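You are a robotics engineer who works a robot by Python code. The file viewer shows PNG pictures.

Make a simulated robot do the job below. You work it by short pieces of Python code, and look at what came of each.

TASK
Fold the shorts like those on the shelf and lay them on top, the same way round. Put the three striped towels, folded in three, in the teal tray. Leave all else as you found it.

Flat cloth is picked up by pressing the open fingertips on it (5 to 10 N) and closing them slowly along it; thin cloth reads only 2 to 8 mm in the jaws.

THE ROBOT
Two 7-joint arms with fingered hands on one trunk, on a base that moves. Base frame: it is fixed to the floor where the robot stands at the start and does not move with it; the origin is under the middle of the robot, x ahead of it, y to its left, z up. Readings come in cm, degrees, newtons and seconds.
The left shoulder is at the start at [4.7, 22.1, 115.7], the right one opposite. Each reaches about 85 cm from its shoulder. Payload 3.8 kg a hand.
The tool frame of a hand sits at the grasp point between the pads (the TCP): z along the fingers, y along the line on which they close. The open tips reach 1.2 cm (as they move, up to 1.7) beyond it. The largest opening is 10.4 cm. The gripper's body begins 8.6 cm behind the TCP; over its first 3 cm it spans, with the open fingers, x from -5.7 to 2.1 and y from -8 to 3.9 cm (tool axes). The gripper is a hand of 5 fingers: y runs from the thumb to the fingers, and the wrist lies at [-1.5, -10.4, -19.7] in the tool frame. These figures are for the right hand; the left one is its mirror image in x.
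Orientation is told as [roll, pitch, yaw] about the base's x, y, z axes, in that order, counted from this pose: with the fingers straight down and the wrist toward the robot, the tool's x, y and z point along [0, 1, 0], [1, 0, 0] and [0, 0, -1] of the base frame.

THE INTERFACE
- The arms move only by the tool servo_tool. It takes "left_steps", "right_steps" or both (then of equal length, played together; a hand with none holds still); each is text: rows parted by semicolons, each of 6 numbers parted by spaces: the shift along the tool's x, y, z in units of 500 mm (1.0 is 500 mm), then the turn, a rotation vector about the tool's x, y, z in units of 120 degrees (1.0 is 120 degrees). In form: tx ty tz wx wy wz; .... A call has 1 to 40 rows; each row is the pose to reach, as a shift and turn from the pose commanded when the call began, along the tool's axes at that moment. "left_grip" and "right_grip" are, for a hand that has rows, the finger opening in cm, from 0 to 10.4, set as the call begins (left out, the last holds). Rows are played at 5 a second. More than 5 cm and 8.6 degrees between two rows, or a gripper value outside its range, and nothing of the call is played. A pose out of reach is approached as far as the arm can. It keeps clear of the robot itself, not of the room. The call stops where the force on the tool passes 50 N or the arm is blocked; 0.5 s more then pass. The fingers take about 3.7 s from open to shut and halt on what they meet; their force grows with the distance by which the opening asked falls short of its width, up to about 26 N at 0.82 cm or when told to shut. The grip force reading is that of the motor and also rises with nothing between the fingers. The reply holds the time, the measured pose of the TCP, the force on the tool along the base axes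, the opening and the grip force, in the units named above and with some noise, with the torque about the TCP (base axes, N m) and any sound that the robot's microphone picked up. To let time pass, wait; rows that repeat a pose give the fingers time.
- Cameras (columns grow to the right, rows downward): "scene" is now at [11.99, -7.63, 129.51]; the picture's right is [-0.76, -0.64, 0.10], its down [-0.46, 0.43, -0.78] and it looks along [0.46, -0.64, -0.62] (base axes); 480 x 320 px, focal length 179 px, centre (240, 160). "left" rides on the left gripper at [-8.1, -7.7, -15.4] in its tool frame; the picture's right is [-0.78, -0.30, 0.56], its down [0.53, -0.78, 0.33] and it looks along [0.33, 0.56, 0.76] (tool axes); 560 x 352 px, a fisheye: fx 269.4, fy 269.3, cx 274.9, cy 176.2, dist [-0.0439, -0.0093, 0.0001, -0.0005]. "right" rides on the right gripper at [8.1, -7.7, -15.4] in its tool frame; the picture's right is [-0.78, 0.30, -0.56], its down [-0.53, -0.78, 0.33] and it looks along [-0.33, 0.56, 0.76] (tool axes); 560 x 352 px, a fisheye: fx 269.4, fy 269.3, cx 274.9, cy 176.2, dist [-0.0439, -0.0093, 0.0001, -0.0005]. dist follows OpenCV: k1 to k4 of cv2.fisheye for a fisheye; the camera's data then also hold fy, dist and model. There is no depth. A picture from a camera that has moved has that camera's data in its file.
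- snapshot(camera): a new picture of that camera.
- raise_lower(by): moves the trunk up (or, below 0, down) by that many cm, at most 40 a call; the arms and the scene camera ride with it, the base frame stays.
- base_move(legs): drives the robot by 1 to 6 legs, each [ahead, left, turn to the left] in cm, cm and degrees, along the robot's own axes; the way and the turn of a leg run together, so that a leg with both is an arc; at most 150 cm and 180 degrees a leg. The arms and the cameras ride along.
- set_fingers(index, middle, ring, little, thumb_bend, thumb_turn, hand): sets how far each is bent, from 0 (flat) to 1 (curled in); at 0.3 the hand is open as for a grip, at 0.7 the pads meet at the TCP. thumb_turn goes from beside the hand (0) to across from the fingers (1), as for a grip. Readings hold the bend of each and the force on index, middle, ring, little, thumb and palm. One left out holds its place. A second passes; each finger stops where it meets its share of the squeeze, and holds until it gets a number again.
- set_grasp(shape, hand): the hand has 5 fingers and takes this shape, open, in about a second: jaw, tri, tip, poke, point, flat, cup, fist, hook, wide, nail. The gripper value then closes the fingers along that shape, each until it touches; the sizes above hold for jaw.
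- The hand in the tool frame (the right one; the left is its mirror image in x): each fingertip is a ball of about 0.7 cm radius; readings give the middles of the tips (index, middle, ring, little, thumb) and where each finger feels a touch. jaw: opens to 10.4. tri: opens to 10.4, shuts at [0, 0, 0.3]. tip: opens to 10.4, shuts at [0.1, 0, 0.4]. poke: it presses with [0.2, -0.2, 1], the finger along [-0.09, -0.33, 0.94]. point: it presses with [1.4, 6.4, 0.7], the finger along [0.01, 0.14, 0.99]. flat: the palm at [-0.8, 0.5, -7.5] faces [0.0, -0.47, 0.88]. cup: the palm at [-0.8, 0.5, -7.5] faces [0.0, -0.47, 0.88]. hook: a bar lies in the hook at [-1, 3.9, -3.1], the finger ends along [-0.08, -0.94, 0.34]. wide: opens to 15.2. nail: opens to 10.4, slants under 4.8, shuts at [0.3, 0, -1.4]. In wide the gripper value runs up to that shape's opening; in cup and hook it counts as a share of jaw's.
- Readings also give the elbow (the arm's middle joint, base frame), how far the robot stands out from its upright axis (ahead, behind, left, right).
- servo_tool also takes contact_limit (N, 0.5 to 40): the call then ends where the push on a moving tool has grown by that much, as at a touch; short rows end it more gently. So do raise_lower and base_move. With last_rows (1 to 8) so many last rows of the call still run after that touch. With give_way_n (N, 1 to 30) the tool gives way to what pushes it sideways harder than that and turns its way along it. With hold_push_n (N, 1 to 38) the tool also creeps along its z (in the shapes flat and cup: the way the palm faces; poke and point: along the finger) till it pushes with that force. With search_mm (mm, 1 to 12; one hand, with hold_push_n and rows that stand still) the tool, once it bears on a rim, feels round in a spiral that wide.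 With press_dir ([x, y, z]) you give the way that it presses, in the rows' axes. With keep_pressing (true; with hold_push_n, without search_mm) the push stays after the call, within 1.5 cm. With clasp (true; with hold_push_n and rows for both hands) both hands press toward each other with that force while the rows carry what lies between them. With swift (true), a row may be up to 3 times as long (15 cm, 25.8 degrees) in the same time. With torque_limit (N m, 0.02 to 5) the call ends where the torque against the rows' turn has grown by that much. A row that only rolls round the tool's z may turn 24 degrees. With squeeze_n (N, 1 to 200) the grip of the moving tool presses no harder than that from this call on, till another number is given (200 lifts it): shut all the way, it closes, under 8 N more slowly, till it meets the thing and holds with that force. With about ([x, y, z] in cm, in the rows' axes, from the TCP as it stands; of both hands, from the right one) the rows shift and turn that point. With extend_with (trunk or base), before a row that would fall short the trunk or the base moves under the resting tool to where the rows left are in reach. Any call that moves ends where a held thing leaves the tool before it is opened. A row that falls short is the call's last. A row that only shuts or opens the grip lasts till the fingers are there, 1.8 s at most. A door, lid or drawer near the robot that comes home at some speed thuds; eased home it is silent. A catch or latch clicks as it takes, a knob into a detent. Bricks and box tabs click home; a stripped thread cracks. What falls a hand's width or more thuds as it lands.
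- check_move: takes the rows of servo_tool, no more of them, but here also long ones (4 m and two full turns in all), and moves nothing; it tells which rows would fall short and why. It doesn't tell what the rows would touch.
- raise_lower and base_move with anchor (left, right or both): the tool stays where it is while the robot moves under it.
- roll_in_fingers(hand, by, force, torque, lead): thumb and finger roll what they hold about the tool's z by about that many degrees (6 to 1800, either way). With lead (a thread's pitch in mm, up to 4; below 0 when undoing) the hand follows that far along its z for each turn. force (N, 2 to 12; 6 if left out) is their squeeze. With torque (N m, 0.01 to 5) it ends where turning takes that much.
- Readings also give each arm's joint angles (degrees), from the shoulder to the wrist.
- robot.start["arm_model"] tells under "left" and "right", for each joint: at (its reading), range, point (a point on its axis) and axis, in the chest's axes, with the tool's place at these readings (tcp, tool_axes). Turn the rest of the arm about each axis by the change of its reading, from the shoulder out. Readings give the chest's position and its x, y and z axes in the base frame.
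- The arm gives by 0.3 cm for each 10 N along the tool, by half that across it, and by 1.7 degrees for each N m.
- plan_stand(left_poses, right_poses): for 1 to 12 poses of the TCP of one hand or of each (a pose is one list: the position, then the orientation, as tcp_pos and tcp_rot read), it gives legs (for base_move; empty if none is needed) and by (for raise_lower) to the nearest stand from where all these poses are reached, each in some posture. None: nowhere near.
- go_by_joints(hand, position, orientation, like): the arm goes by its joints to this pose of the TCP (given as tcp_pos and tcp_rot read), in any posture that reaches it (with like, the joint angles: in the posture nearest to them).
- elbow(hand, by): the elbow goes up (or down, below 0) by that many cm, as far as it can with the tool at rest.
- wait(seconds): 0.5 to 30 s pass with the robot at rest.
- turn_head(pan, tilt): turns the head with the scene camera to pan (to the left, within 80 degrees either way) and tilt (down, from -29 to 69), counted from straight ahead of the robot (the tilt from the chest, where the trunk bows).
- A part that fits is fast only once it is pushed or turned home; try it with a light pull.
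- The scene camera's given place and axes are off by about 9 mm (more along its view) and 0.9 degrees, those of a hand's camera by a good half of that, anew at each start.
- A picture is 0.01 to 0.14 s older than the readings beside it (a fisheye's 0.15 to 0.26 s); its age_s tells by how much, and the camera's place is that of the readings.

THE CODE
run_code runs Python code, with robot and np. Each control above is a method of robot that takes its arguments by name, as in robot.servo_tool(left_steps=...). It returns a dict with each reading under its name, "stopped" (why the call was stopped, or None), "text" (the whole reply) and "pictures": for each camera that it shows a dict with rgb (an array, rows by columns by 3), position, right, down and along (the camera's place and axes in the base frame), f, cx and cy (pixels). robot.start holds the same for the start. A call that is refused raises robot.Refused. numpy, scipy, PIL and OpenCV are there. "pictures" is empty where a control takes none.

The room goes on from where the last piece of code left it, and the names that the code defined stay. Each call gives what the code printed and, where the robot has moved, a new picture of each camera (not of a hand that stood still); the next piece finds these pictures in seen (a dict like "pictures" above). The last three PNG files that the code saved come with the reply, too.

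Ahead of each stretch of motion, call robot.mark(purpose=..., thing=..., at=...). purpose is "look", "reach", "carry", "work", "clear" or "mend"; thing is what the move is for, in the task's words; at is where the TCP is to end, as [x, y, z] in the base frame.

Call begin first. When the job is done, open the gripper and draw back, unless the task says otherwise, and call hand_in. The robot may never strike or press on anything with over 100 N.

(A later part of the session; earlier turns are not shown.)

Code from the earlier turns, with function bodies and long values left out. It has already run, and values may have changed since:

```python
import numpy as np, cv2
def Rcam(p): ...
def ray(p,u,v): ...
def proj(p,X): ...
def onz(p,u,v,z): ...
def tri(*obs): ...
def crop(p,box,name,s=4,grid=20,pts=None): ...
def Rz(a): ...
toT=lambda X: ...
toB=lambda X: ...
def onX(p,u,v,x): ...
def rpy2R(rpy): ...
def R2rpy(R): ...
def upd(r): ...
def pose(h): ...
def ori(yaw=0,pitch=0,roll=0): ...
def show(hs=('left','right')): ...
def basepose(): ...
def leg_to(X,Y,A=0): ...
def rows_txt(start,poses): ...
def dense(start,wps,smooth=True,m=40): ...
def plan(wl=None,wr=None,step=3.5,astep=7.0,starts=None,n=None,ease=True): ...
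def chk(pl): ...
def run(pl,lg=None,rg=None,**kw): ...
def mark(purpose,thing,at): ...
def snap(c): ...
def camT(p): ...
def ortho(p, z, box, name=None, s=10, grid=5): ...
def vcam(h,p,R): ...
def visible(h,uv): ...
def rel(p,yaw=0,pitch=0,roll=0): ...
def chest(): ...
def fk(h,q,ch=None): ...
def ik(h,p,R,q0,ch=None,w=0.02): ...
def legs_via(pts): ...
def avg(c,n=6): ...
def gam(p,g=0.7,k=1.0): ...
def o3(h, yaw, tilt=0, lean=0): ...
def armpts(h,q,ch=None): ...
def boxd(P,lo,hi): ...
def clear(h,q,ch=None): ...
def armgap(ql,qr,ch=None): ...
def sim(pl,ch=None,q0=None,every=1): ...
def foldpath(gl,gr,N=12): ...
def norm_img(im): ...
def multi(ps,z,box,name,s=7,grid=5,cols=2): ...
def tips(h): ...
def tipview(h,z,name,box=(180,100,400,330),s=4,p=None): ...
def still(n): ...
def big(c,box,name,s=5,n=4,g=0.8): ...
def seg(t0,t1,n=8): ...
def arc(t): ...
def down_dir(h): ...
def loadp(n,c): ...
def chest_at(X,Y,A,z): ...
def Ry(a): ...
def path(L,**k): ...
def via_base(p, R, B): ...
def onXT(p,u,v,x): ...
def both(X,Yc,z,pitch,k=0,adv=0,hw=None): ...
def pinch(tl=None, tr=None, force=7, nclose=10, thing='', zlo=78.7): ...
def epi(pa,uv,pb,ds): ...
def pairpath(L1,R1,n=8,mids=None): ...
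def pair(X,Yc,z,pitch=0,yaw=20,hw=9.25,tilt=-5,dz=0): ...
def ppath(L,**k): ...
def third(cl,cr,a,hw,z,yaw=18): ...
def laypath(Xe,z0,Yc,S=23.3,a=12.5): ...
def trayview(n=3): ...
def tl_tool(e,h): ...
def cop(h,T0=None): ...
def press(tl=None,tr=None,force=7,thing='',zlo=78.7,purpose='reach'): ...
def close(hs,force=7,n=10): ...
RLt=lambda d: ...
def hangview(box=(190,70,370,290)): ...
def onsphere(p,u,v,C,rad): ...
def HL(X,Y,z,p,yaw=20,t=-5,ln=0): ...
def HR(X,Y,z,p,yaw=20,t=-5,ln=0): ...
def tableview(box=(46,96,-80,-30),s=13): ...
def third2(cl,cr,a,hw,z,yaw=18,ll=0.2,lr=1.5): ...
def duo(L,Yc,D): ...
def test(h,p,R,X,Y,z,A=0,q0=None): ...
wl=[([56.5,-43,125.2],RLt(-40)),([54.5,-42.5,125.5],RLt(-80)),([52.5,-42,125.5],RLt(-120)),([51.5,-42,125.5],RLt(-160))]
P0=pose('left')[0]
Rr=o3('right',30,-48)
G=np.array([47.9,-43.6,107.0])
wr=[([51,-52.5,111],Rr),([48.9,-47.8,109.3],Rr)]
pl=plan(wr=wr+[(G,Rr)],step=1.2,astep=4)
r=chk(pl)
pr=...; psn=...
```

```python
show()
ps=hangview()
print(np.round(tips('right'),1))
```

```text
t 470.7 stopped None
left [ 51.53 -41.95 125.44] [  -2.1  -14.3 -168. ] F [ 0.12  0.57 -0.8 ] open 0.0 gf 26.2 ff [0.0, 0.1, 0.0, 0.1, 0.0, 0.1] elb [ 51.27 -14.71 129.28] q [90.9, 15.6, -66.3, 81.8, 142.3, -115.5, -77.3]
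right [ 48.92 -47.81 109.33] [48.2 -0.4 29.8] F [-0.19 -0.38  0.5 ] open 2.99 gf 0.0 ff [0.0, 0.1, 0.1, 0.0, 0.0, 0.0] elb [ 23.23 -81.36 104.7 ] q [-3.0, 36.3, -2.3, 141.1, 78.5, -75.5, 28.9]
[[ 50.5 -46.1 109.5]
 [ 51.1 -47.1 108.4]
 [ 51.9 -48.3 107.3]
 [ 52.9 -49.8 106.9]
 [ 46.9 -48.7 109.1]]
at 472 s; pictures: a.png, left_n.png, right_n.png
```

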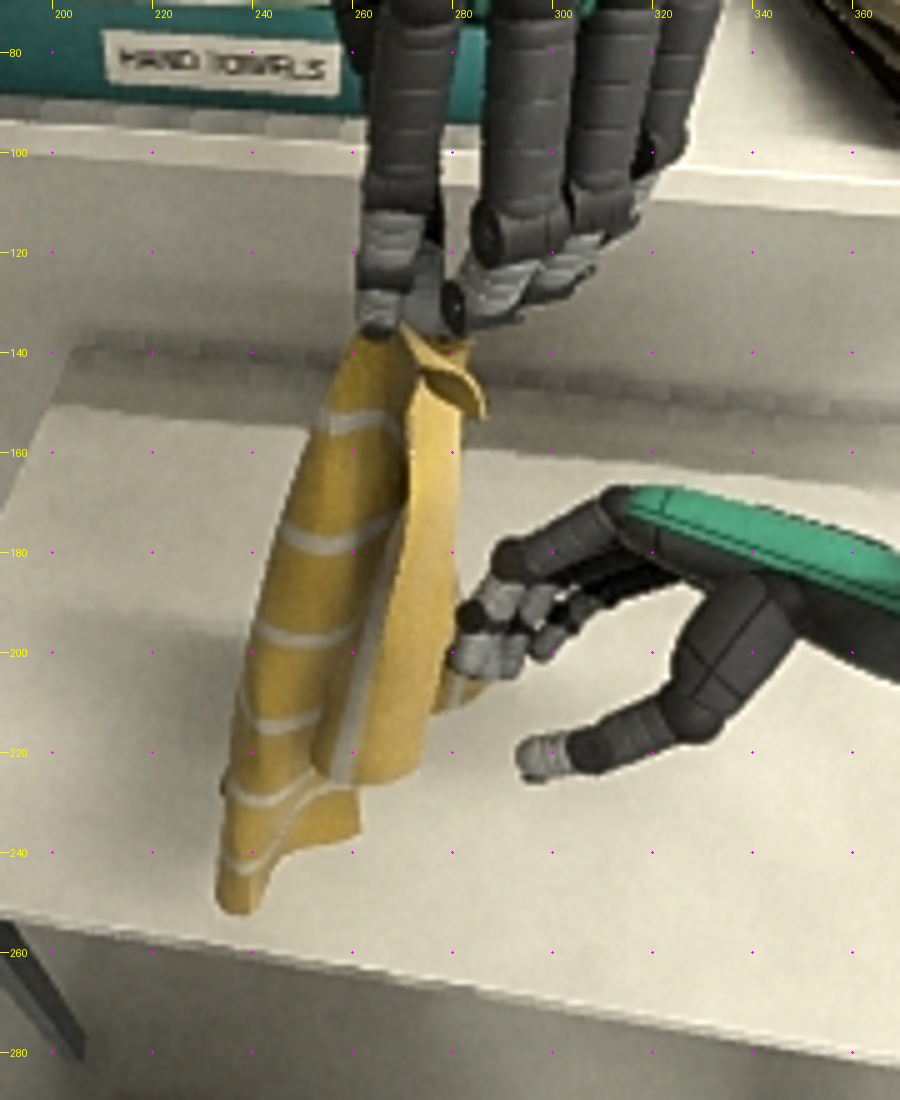

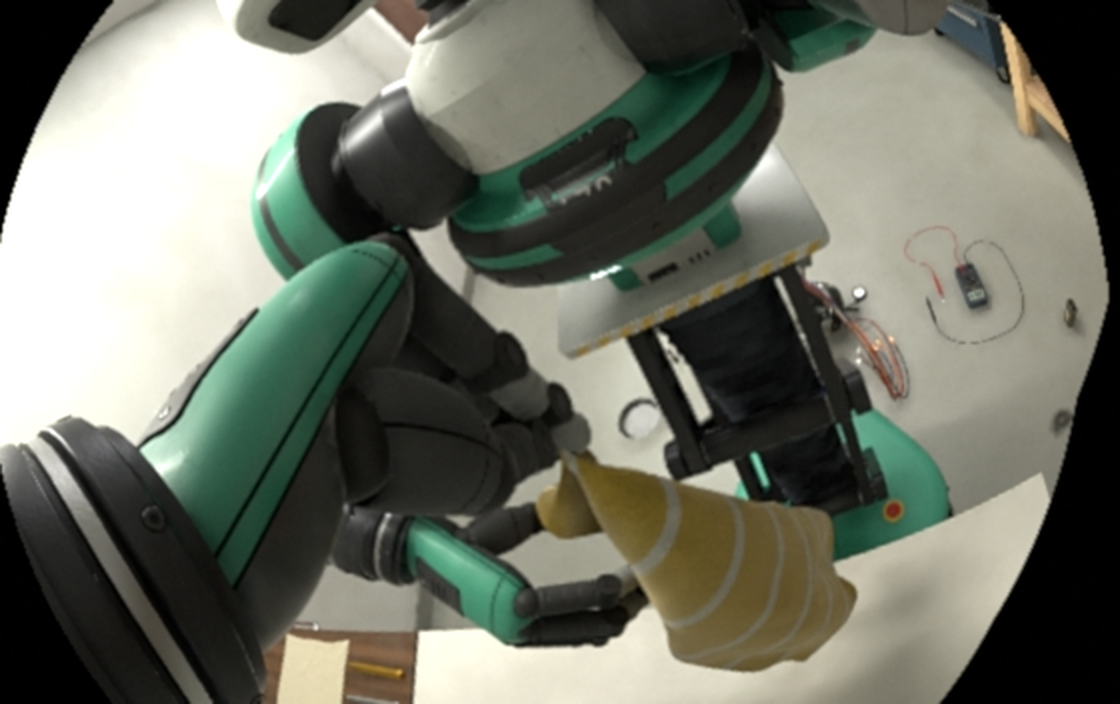

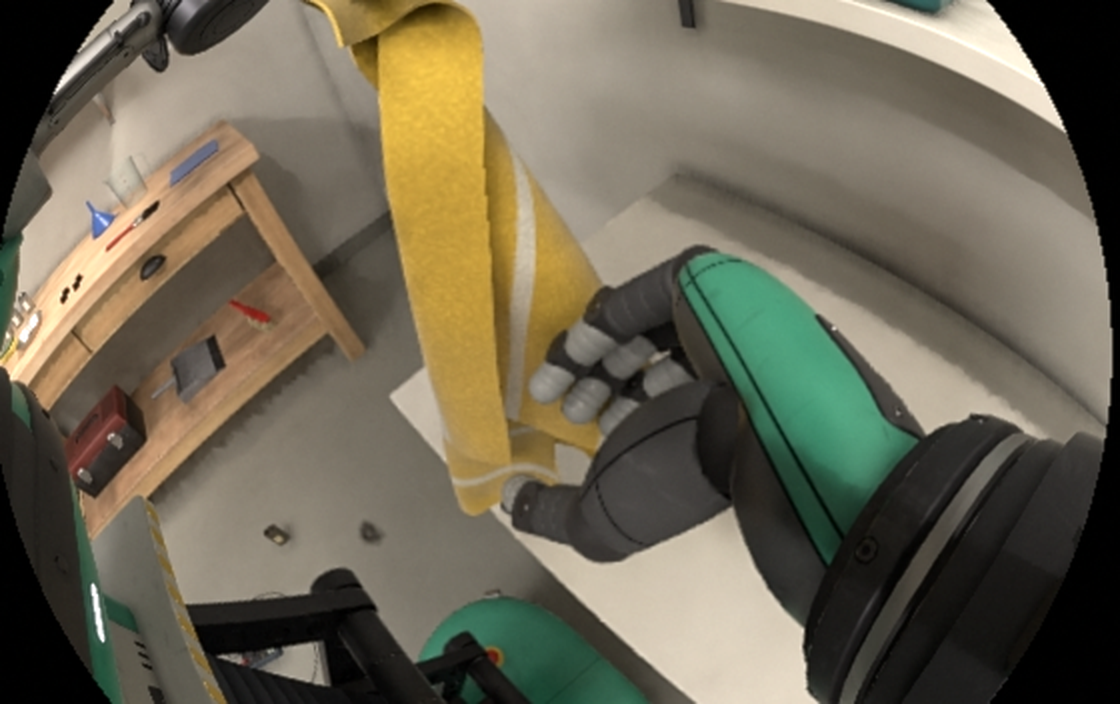

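```python
G=np.array([48.0,-43.6,107.0])
pl=plan(wr=[(G,Rr)],step=1.2)
mark('reach','yellow striped towel, second corner',G)
run(pl); show(('right',))
ps=hangview()
print(np.round(tips('right'),1))
```

```text
t 473.8 stopped None
right [ 48.05 -43.54 106.99] [48.   0.3 29.9] F [-0.09 -0.35  0.6 ] open 2.99 gf 0.0 ff [0.1, 0.0, 0.0, 0.1, 0.0, 0.1] elb [ 23.53 -79.47 103.41] q [-1.9, 33.0, -13.1, 141.5, 67.8, -72.9, 31.9]
[[ 49.7 -41.8 107.2]
 [ 50.3 -42.9 106. ]
 [ 51.  -44.  105. ]
 [ 52.  -45.5 104.6]
 [ 46.1 -44.4 106.8]]
at 474 s; pictures: scene, right, a.png, left_n.png, right_n.png
```

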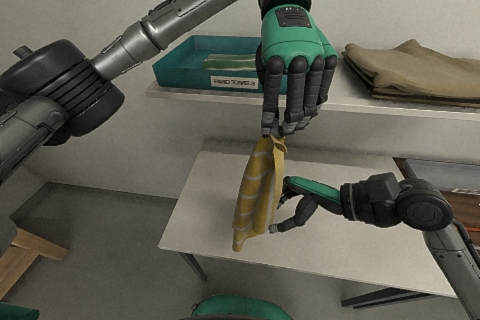

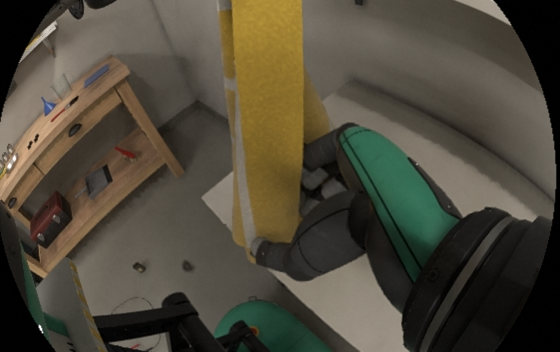

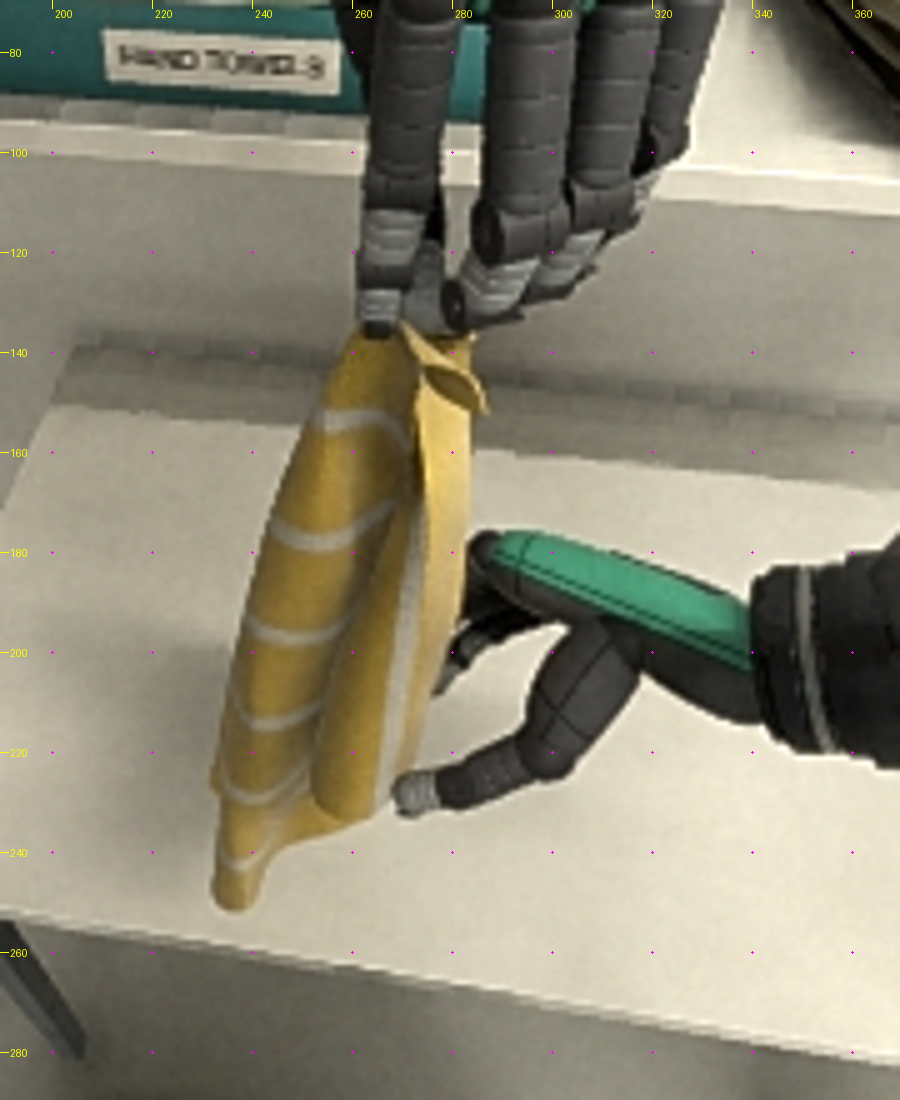

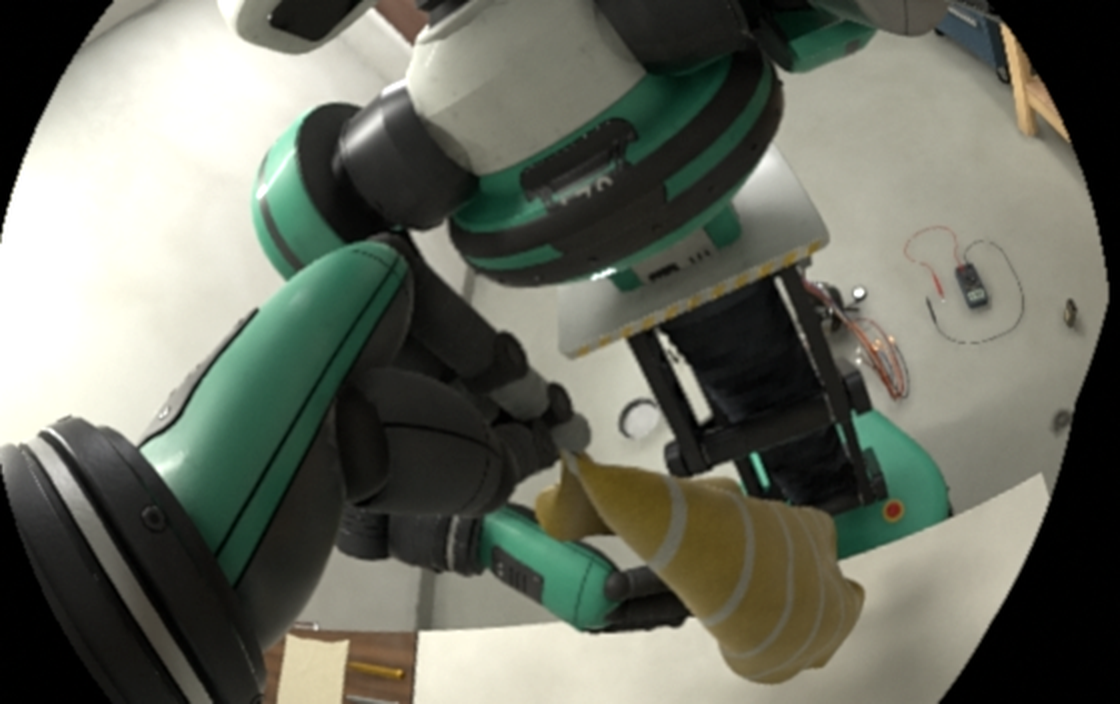

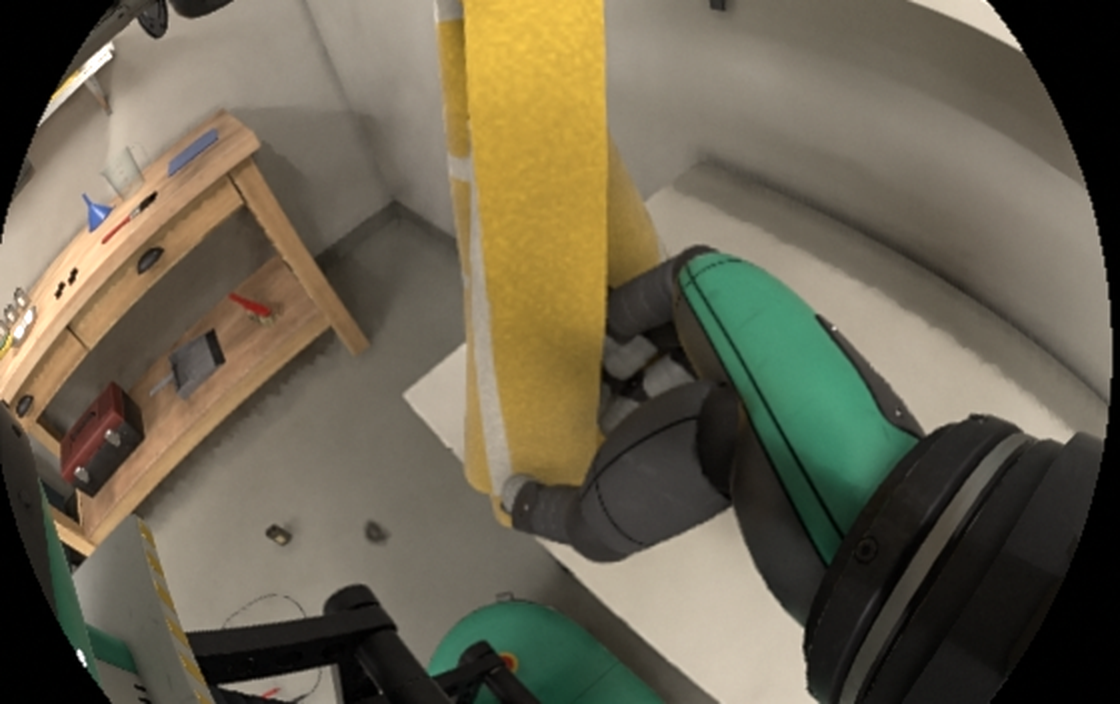

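```python
p,R=pose('right')
shut=np.array([[0.6,0.7,0.4],[-1.1,0.7,0.4],[-2.7,0.8,0],[0,-0.8,0.3],[0,0,0.3]])@R.T+p
print(np.round(shut,1))
pr=big('right',(200,140,360,300),'a.png',6)
q=dict(pr); q['rgb']=norm_img(pr['rgb']); crop(q,(200,140,360,300),'a.png',6,20,pts=list(shut))
sc=avg('scene',6); q=dict(sc); q['rgb']=np.clip(sc['rgb']*1.4,0,255).astype(np.uint8); crop(q,(230,180,310,260),'b.png',11,10,pts=list(shut))
```

```text
[[ 48.3 -42.6 107.2]
 [ 48.9 -43.6 105.9]
 [ 49.6 -44.7 105. ]
 [ 47.2 -43.7 106.8]
 [ 47.9 -43.3 106.8]]
at 474 s; pictures: a.png, b.png
```

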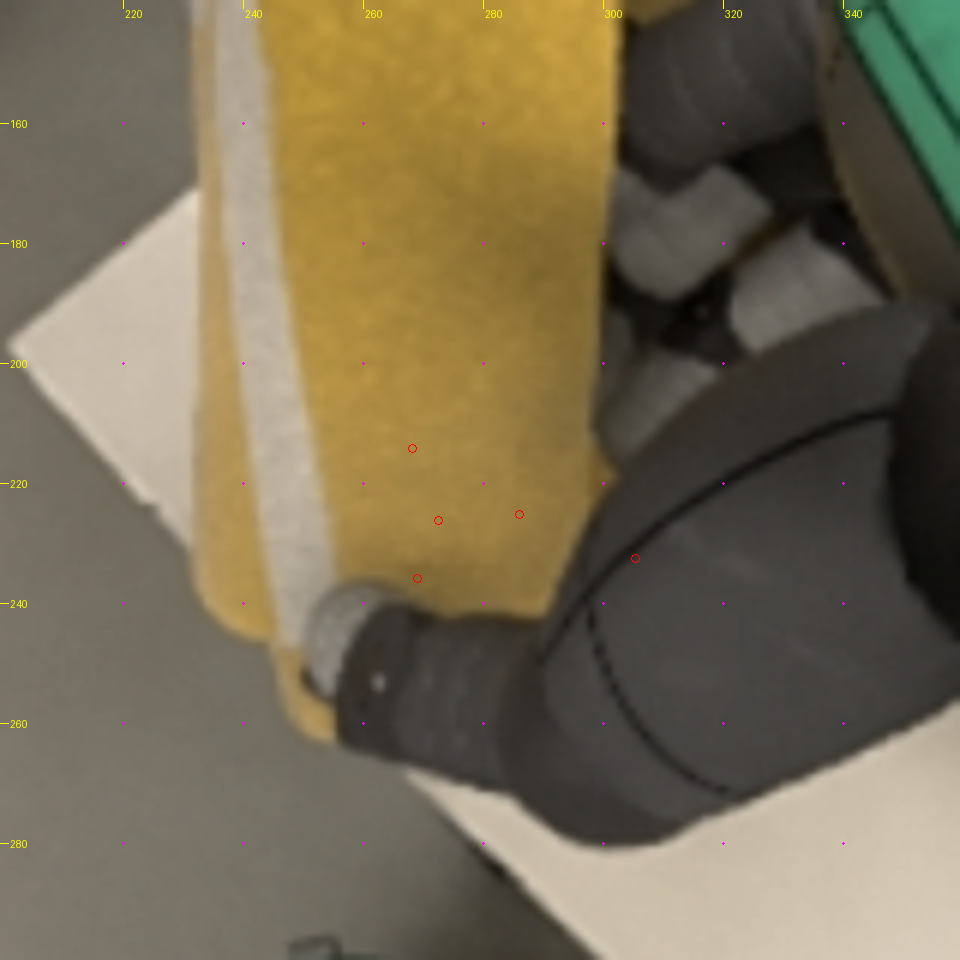

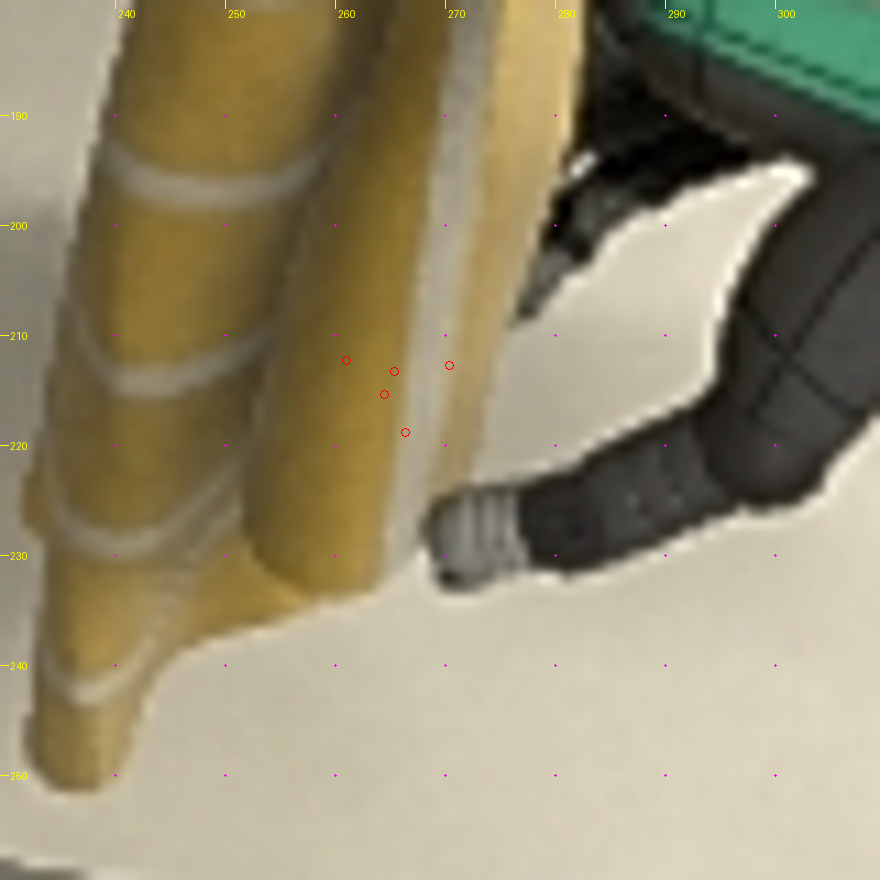

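```python
mark('reach','yellow striped towel, second corner',G)
upd(robot.servo_tool(right_steps=still(1),right_grip=0)); show(('right',))
ps=hangview()
```

```text
t 476.7 stopped None
right [ 48.05 -43.58 106.97] [48.   0.3 29.9] F [ 0.   -0.32  0.8 ] open 0.0 gf 26.0 ff [0.1, 0.0, 0.0, 0.0, 0.0, 0.0] elb [ 23.56 -79.55 103.4 ] q [-2.0, 33.0, -13.0, 141.5, 67.9, -72.9, 31.8]
at 479 s; pictures: scene, right, a.png, left_n.png, right_n.png
```

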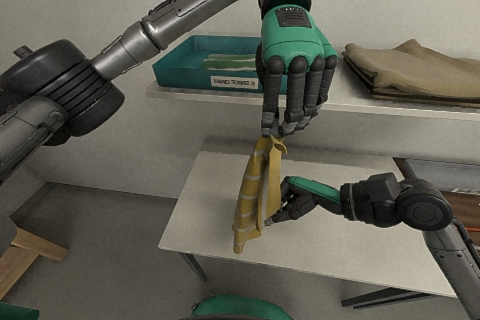

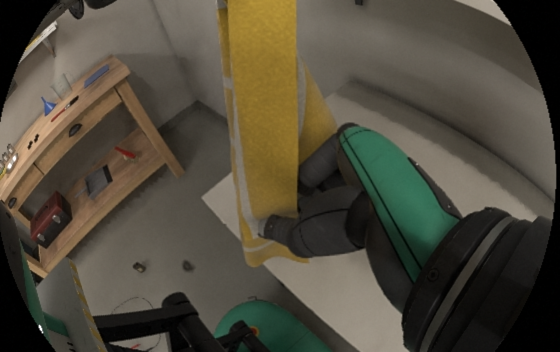

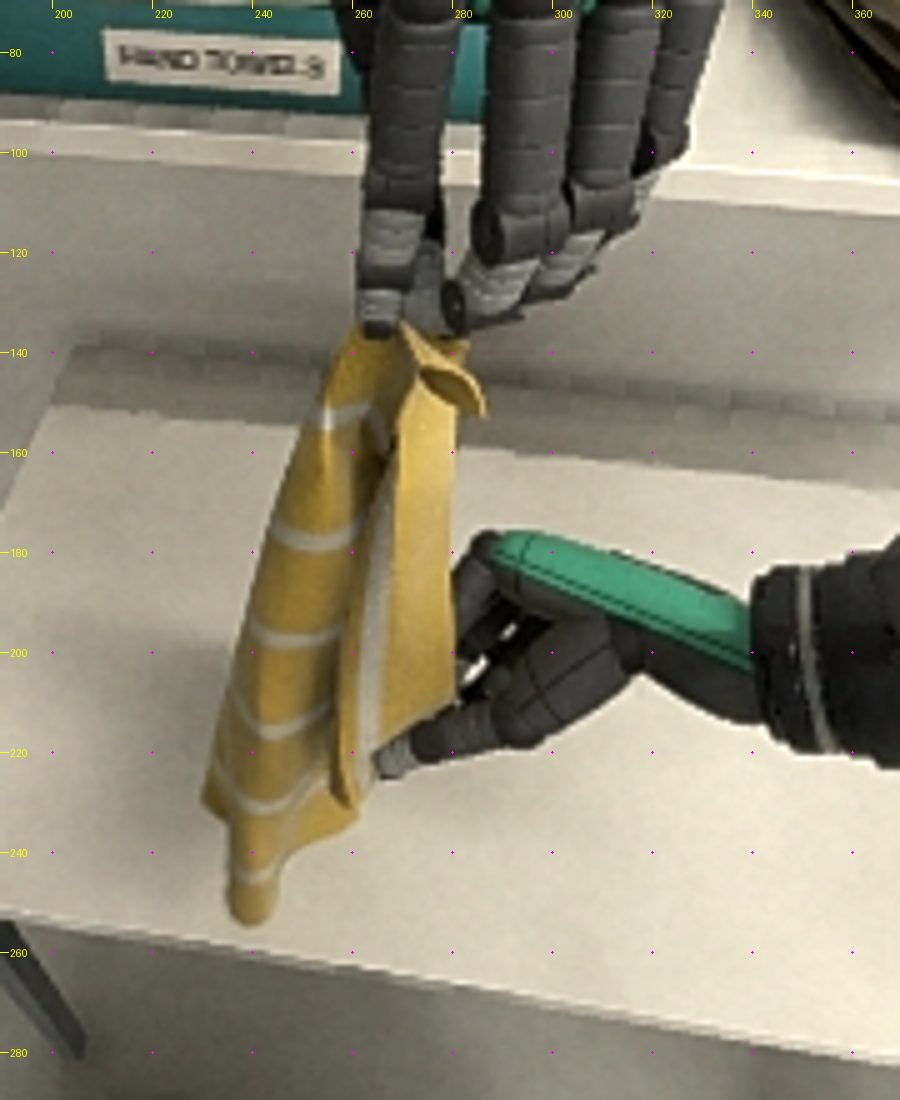

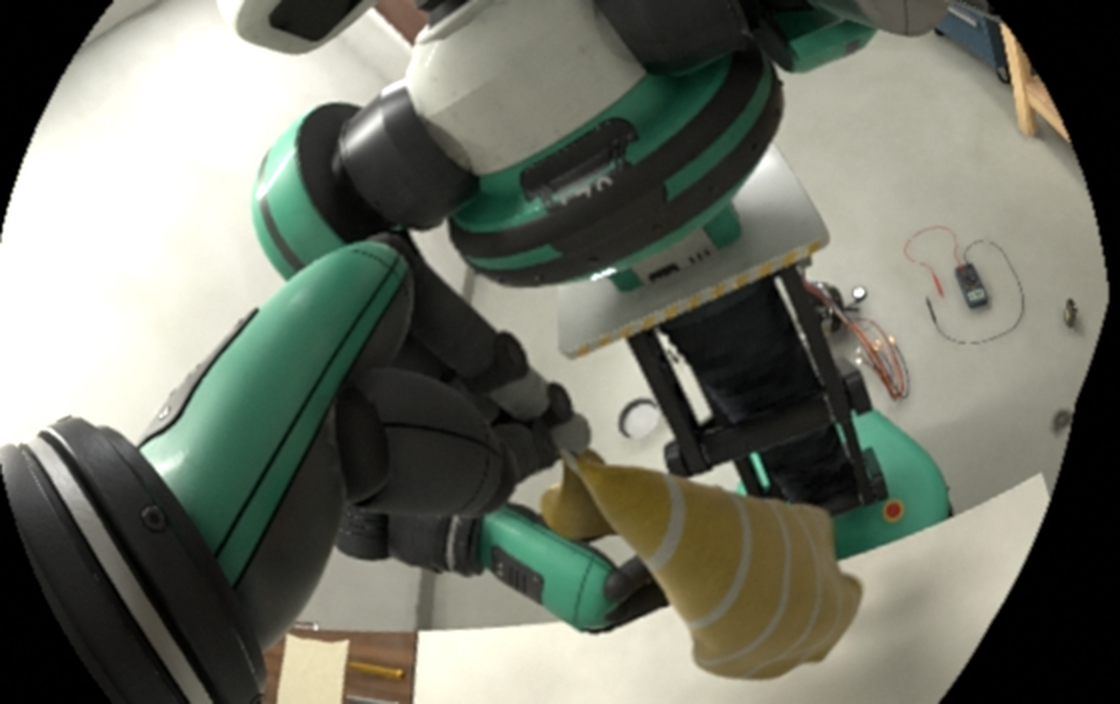

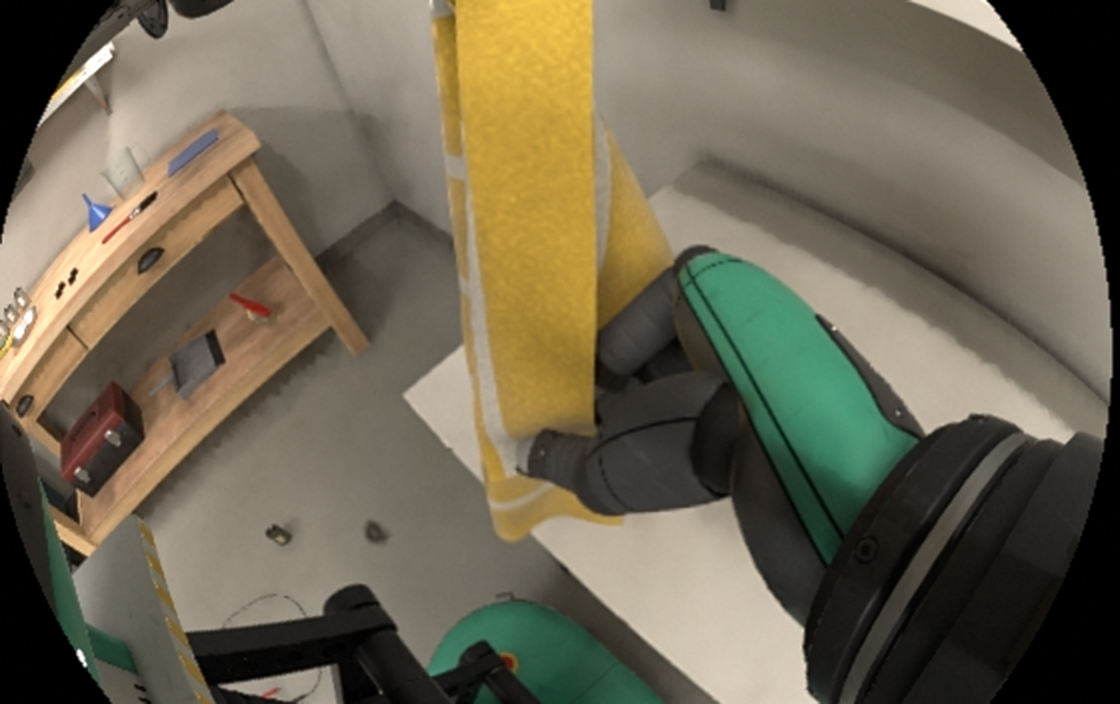

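```python
D0=np.linalg.norm(pose('left')[0]-pose('right')[0]); print(D0)
L1=(np.array([58,-42,116.7]),o3('left',-20,-5,0)); R1=(np.array([58,-60.7,116.0]),o3('right',20,-12,0))
wl,wr=pairpath(L1,R1)
for a,b in zip(wl,wr): print(np.round(a[0],1),np.round(b[0],1))
pl=plan(wl=wl,wr=wr,step=2.5,astep=6.5)
print(chk(pl)); sim(pl,every=3)
```

```text
18.859840932521152
[ 52.5 -41.3 125.1] [ 49.1 -46.3 107.3]
[ 53.4 -40.8 124.6] [ 50.3 -49.  107.9]
[ 54.3 -40.4 123.7] [ 51.5 -51.5 108.8]
[ 55.1 -40.2 122.6] [ 52.7 -53.9 109.9]
[ 55.8 -40.3 121.4] [ 54.  -56.  111.2]
[ 56.6 -40.6 119.9] [ 55.3 -57.8 112.7]
[ 57.3 -41.1 118.3] [ 56.7 -59.4 114.3]
[ 58.  -42.  116.7] [ 58.  -60.7 116. ]
every row is in reach
left fingertips at the last pose, as now bent (base frame): [[40.6, -59.1, 116.5], [42.0, -57.7, 116.2], [42.8, -56.4, 116.4], [44.0, -55.3, 117.5], [41.5, -58.5, 116.6]]
right fingertips at the last pose, as now bent (base frame): [[35.5, -75.5, 115.8], [35.3, -77.4, 115.4], [35.1, -78.9, 115.5], [35.4, -80.7, 116.3], [34.5, -76.1, 115.7]]
{'stopped': None, 'text': 'every row is in reach\nleft fingertips at the last pose, as now bent (base frame): [[40.6, -59.1, 116.5], [42.0, -57.7, 116.2], [42.8, -56.4, 116.4], [44.0, -55.3, 117.5], [41.5, -58.5, 116.6]]\nright fingertips at the last pose, as now bent (base frame): [[35.5, -75.5, 115.8], [35.3, -77.4, 115.4], [35.1, -78.9, 115.5], [35.4, -80.7, 116.3], [34.5, -76.1, 115.7]]', 'every row is in reach': '', 'left fingertips at the last pose, as now bent (base frame)': [[40.6, -59.1, 116.5], [42.0, -57.7, 116.2], [42.8, -56.4, 116.4], [44.0, -55.3, 117.5], [41.5, -58.5, 116.6]], 'right fingertips at the last pose, as now bent (base frame)': [[35.5, -75.5, 115.8], [35.3, -77.4, 115.4], [35.1, -78.9, 115.5], [35.4, -80.7, 116.3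], [34.5, -76.1, 115.7]], 'pictures': {}}
0  | l [ 52 -42 125] e0.0 q[  91   17  -67   82  142 -114  -76] el[ 51 -14 129] c[11.5 45.1 29.6] | r [ 48 -44 107] e0.0 q[ -2  34 -12 142  68 -73  32] el[ 24 -80 104] c[14.5 26.7 47.2] gap 6.9
3  | l [ 53 -41 125] e0.0 q[  91   25  -67   88  141 -102  -64] el[ 50 -10 129] c[12.  44.9 30.1] | r [ 49 -47 107] e0.0 q[ -1  37  -8 142  69 -76  32] el[ 24 -81 105] c[13.4 27.8 46.3] gap 8.7
6  | l [ 54 -41 124] e0.0 q[ 90  34 -68  96 137 -91 -52] el[ 48  -6 129] c[12.3 44.9 32. ] | r [ 51 -50 108] e0.0 q[  1  39  -4 142  71 -79  31] el[ 25 -83 106] c[12.2 28.7 45.5] gap 10.5
9  | l [ 54 -40 123] e0.0 q[ 91  42 -69 104 131 -79 -38] el[ 46  -2 129] c[11.  45.5 35.2] | r [ 52 -52 109] e0.0 q[  3  42  -1 142  72 -82  31] el[ 26 -84 107] c[11.  29.1 44.5] gap 11.9
12  | l [ 55 -40 122] e0.0 q[ 94  49 -73 113 122 -68 -20] el[ 44   0 130] c[ 9.5 46.4 39.1] | r [ 53 -55 110] e0.0 q[  7  45   1 141  73 -84  31] el[ 27 -85 108] c[ 9.9 29.5 43.6] gap 12.3
15  | l [ 56 -40 121] e0.0 q[ 98  53 -77 121 108 -61   4] el[ 42   1 131] c[ 8.2 47.2 40.7] | r [ 55 -57 112] e0.0 q[ 11  47   2 140  73 -87  31] el[ 28 -86 109] c[ 8.9 30.  42.6] gap 12.6
18  | l [ 57 -41 119] e0.0 q[102  52 -82 127  91 -61  33] el[ 42   1 132] c[ 7.1 45.8 40.5] | r [ 56 -59 113] e0.0 q[ 17  50   1 138  73 -90  32] el[ 30 -87 111] c[ 7.9 30.7 41.6] gap 12.8
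21  | l [ 58 -42 118] e0.0 q[105  46 -86 130  76 -69  61] el[ 44  -1 134] c[ 6.4 44.3 40.1] | r [ 57 -60 115] e0.0 q[ 23  52  -1 137  72 -93  32] el[ 32 -87 113] c[ 6.7 31.5 40.4] gap 10.8
23  | l [ 58 -42 117] e0.0 q[106  42 -88 129  72 -75  74] el[ 45  -3 134] c[ 6.1 43.5 39.8] | r [ 58 -61 116] e0.0 q[ 27  53  -3 136  71 -94  32] el[ 33 -87 113] c[ 6.  31.9 39.7] gap 8.2
at 482 s; pictures: scene
```

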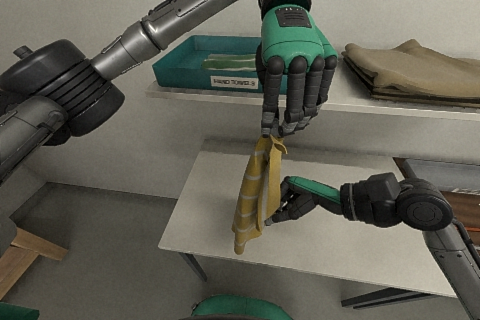

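```python
L1=(np.array([58,-42,116.0]),o3('left',-20,-5,0)); R1=(np.array([58,-60.7,116.7]),o3('right',20,-12,0))
wl,wr=pairpath(L1,R1)
pl=plan(wl=wl,wr=wr,step=2.5,astep=6.5)
mark('carry','yellow striped towel',R1[0])
run(pl); show()
ps=hangview((190,90,370,290))
```

```text
t 487.2 stopped None
left [ 57.93 -42.03 116.04] [ -5.   -0.3 -20. ] F [ 0.63  0.01 -0.7 ] open 0.0 gf 26.1 ff [0.0, 0.1, 0.0, 0.0, 0.0, 0.0] elb [ 45.23  -2.62 134.99] q [108.2, 42.0, -91.4, 130.2, 71.4, -72.7, 75.3]
right [ 58.03 -60.69 116.8 ] [11.8  0.2 20.3] F [-0.2   0.57  0.1 ] open 0.0 gf 26.2 ff [0.0, 0.0, 0.0, 0.1, 0.0, 0.1] elb [ 33.23 -87.34 114.01] q [29.7, 52.8, -4.1, 135.0, 72.8, -95.1, 32.3]
at 489 s; pictures: scene, right, left, a.png, left_n.png, right_n.png
```

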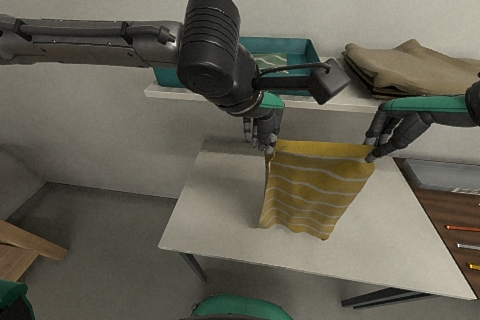

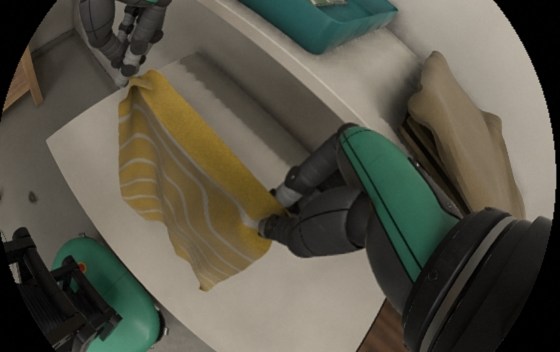

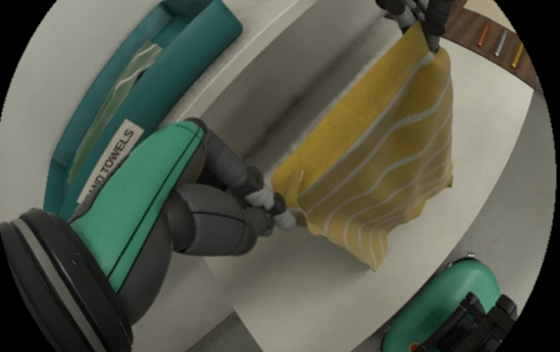

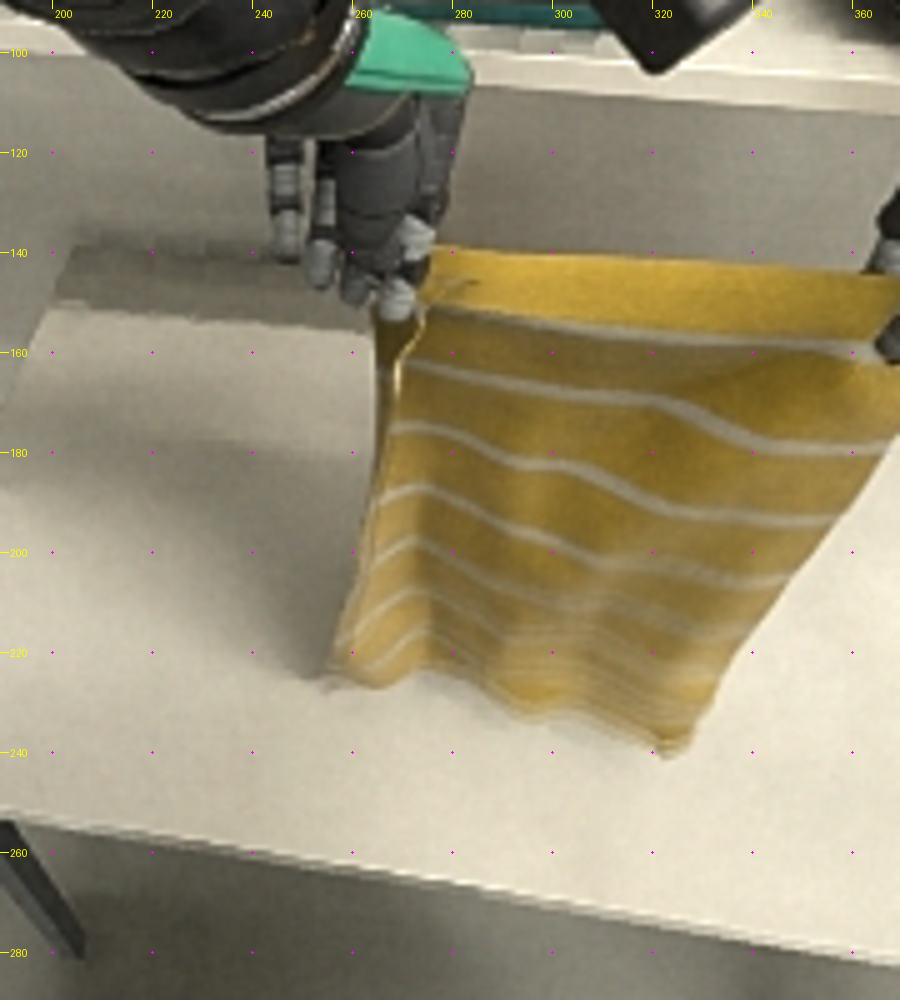

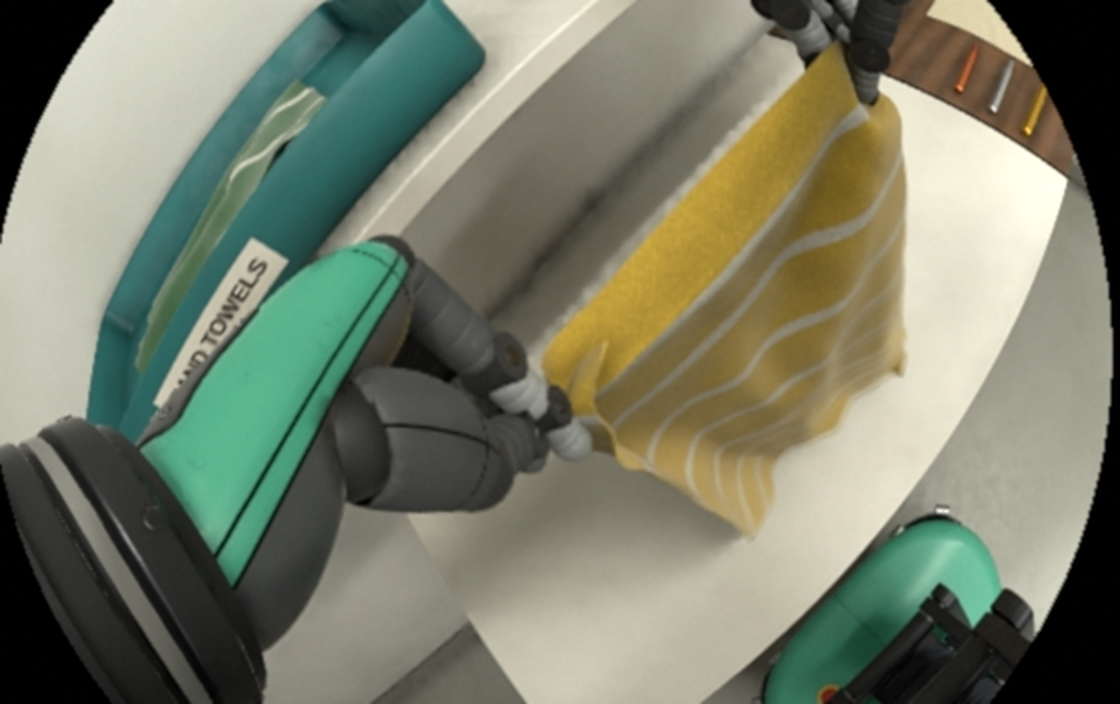

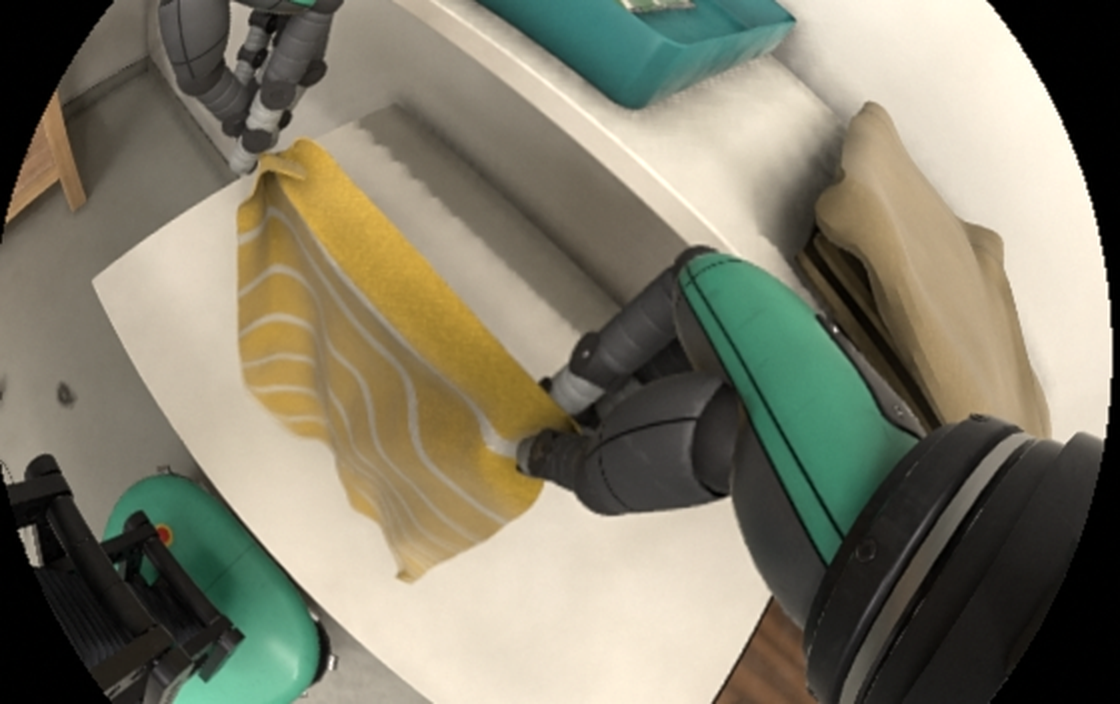

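```python
ps=hangview((190,90,370,290))
ps=hangview((230,110,390,270))
```

```text
at 491 s; pictures: a.png, left_n.png, right_n.png
```

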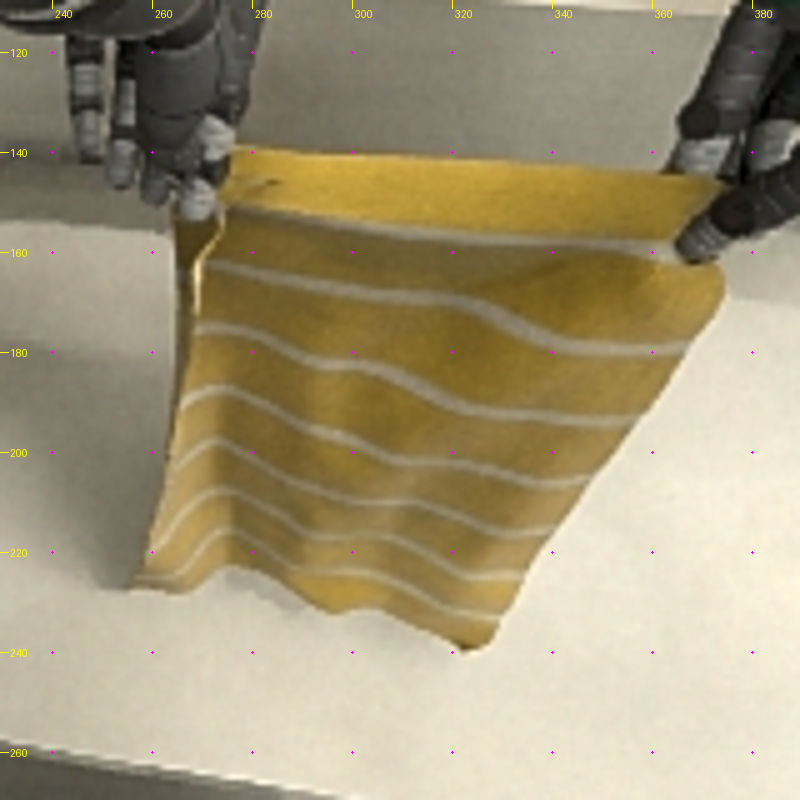

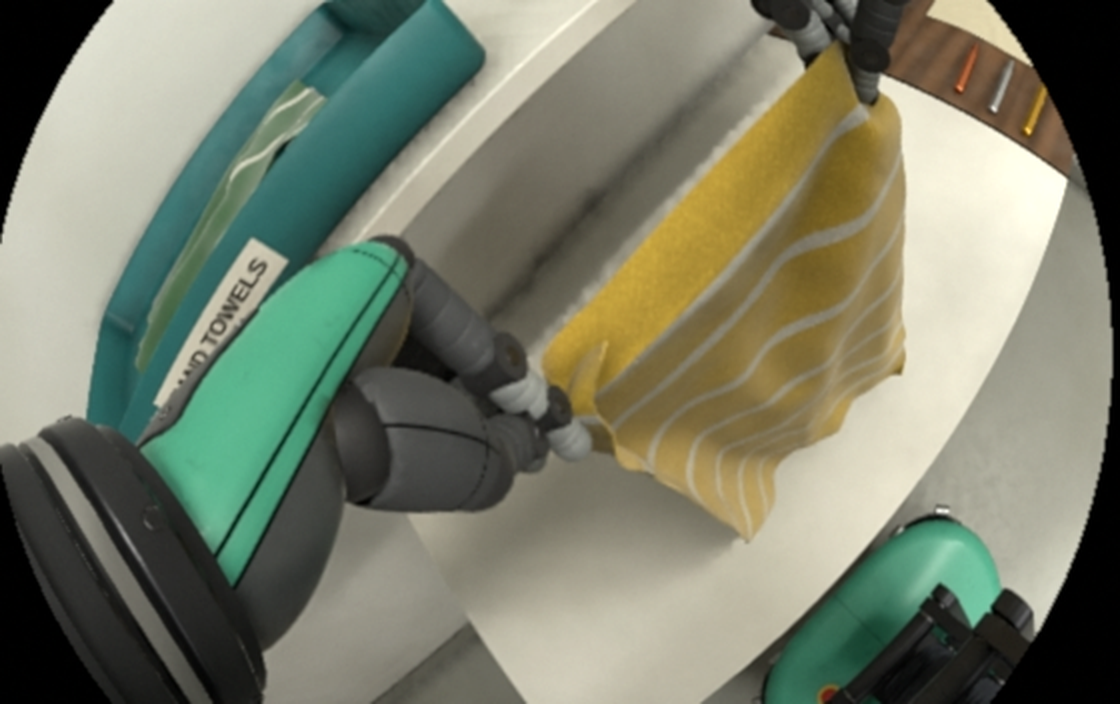

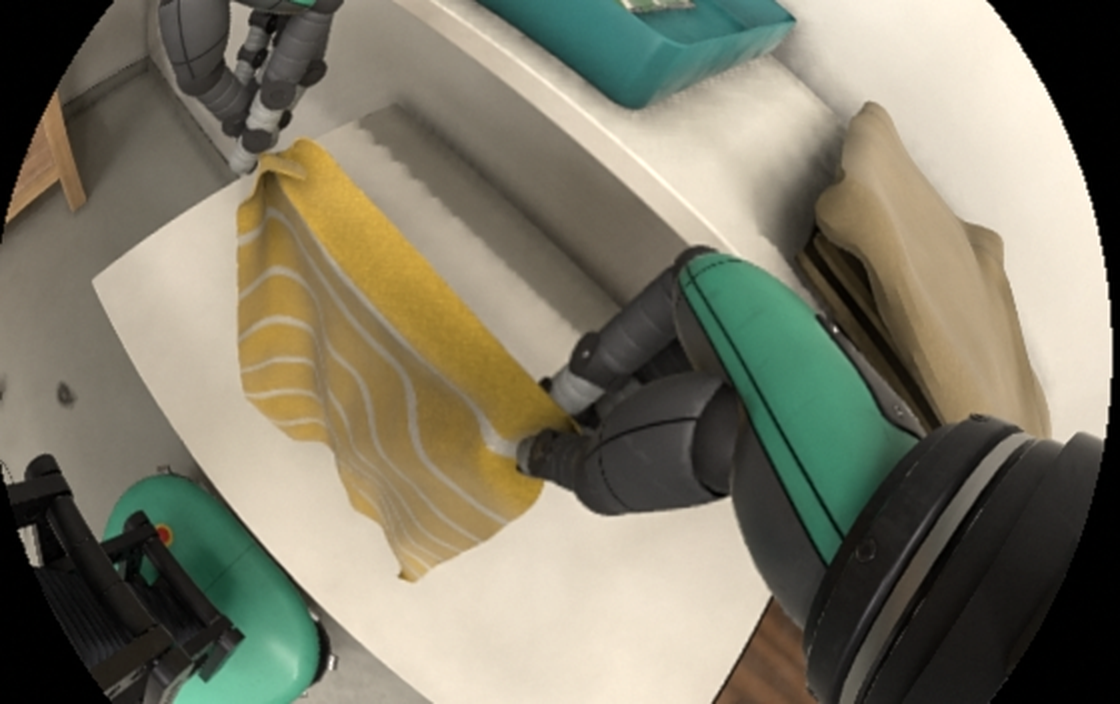

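```python
S,Lc,Rc=ps['scene'],ps['left'],ps['right']
print('LL',tri((S,256,227),(Lc,374,270.5),(Rc,121.5,199)))
print('LL2',tri((Lc,374,270.5),(Rc,121.5,199)))
print('LR',tri((S,322.5,239.5),(Lc,451,187.5),(Rc,202.5,290.5)))
print('top left corner',tri((S,285.5,145.5),(Lc,302.5,170.5),(Rc,152,89)))
print('top left bend',tri((S,276,139),(Lc,272,178),(Rc,152,70)))
crop(dict(Lc,rgb=norm_img(Lc['rgb'])),(250,150,400,290),'a.png',7,10)
crop(dict(Rc,rgb=norm_img(Rc['rgb'])),(95,50,225,230),'b.png',6,10)
crop(dict(S,rgb=norm_img(S['rgb'])),(240,125,310,240),'c.png',9,10)
```

```text
LL (array([ 54.43, -42.21,  88.47]), [1.18, 0.95, 1.11])
LL2 (array([ 54.22, -43.32,  93.97]), [0.05, 0.05])
LR (array([ 54.5 , -62.9 ,  83.92]), [0.56, 0.33, 0.82])
top left corner (array([ 58.54, -46.16, 116.99]), [0.26, 0.17, 0.18])
top left bend (array([ 59.79, -44.31, 117.29]), [0.19, 0.22, 0.09])
at 491 s; pictures: a.png, b.png, c.png
```

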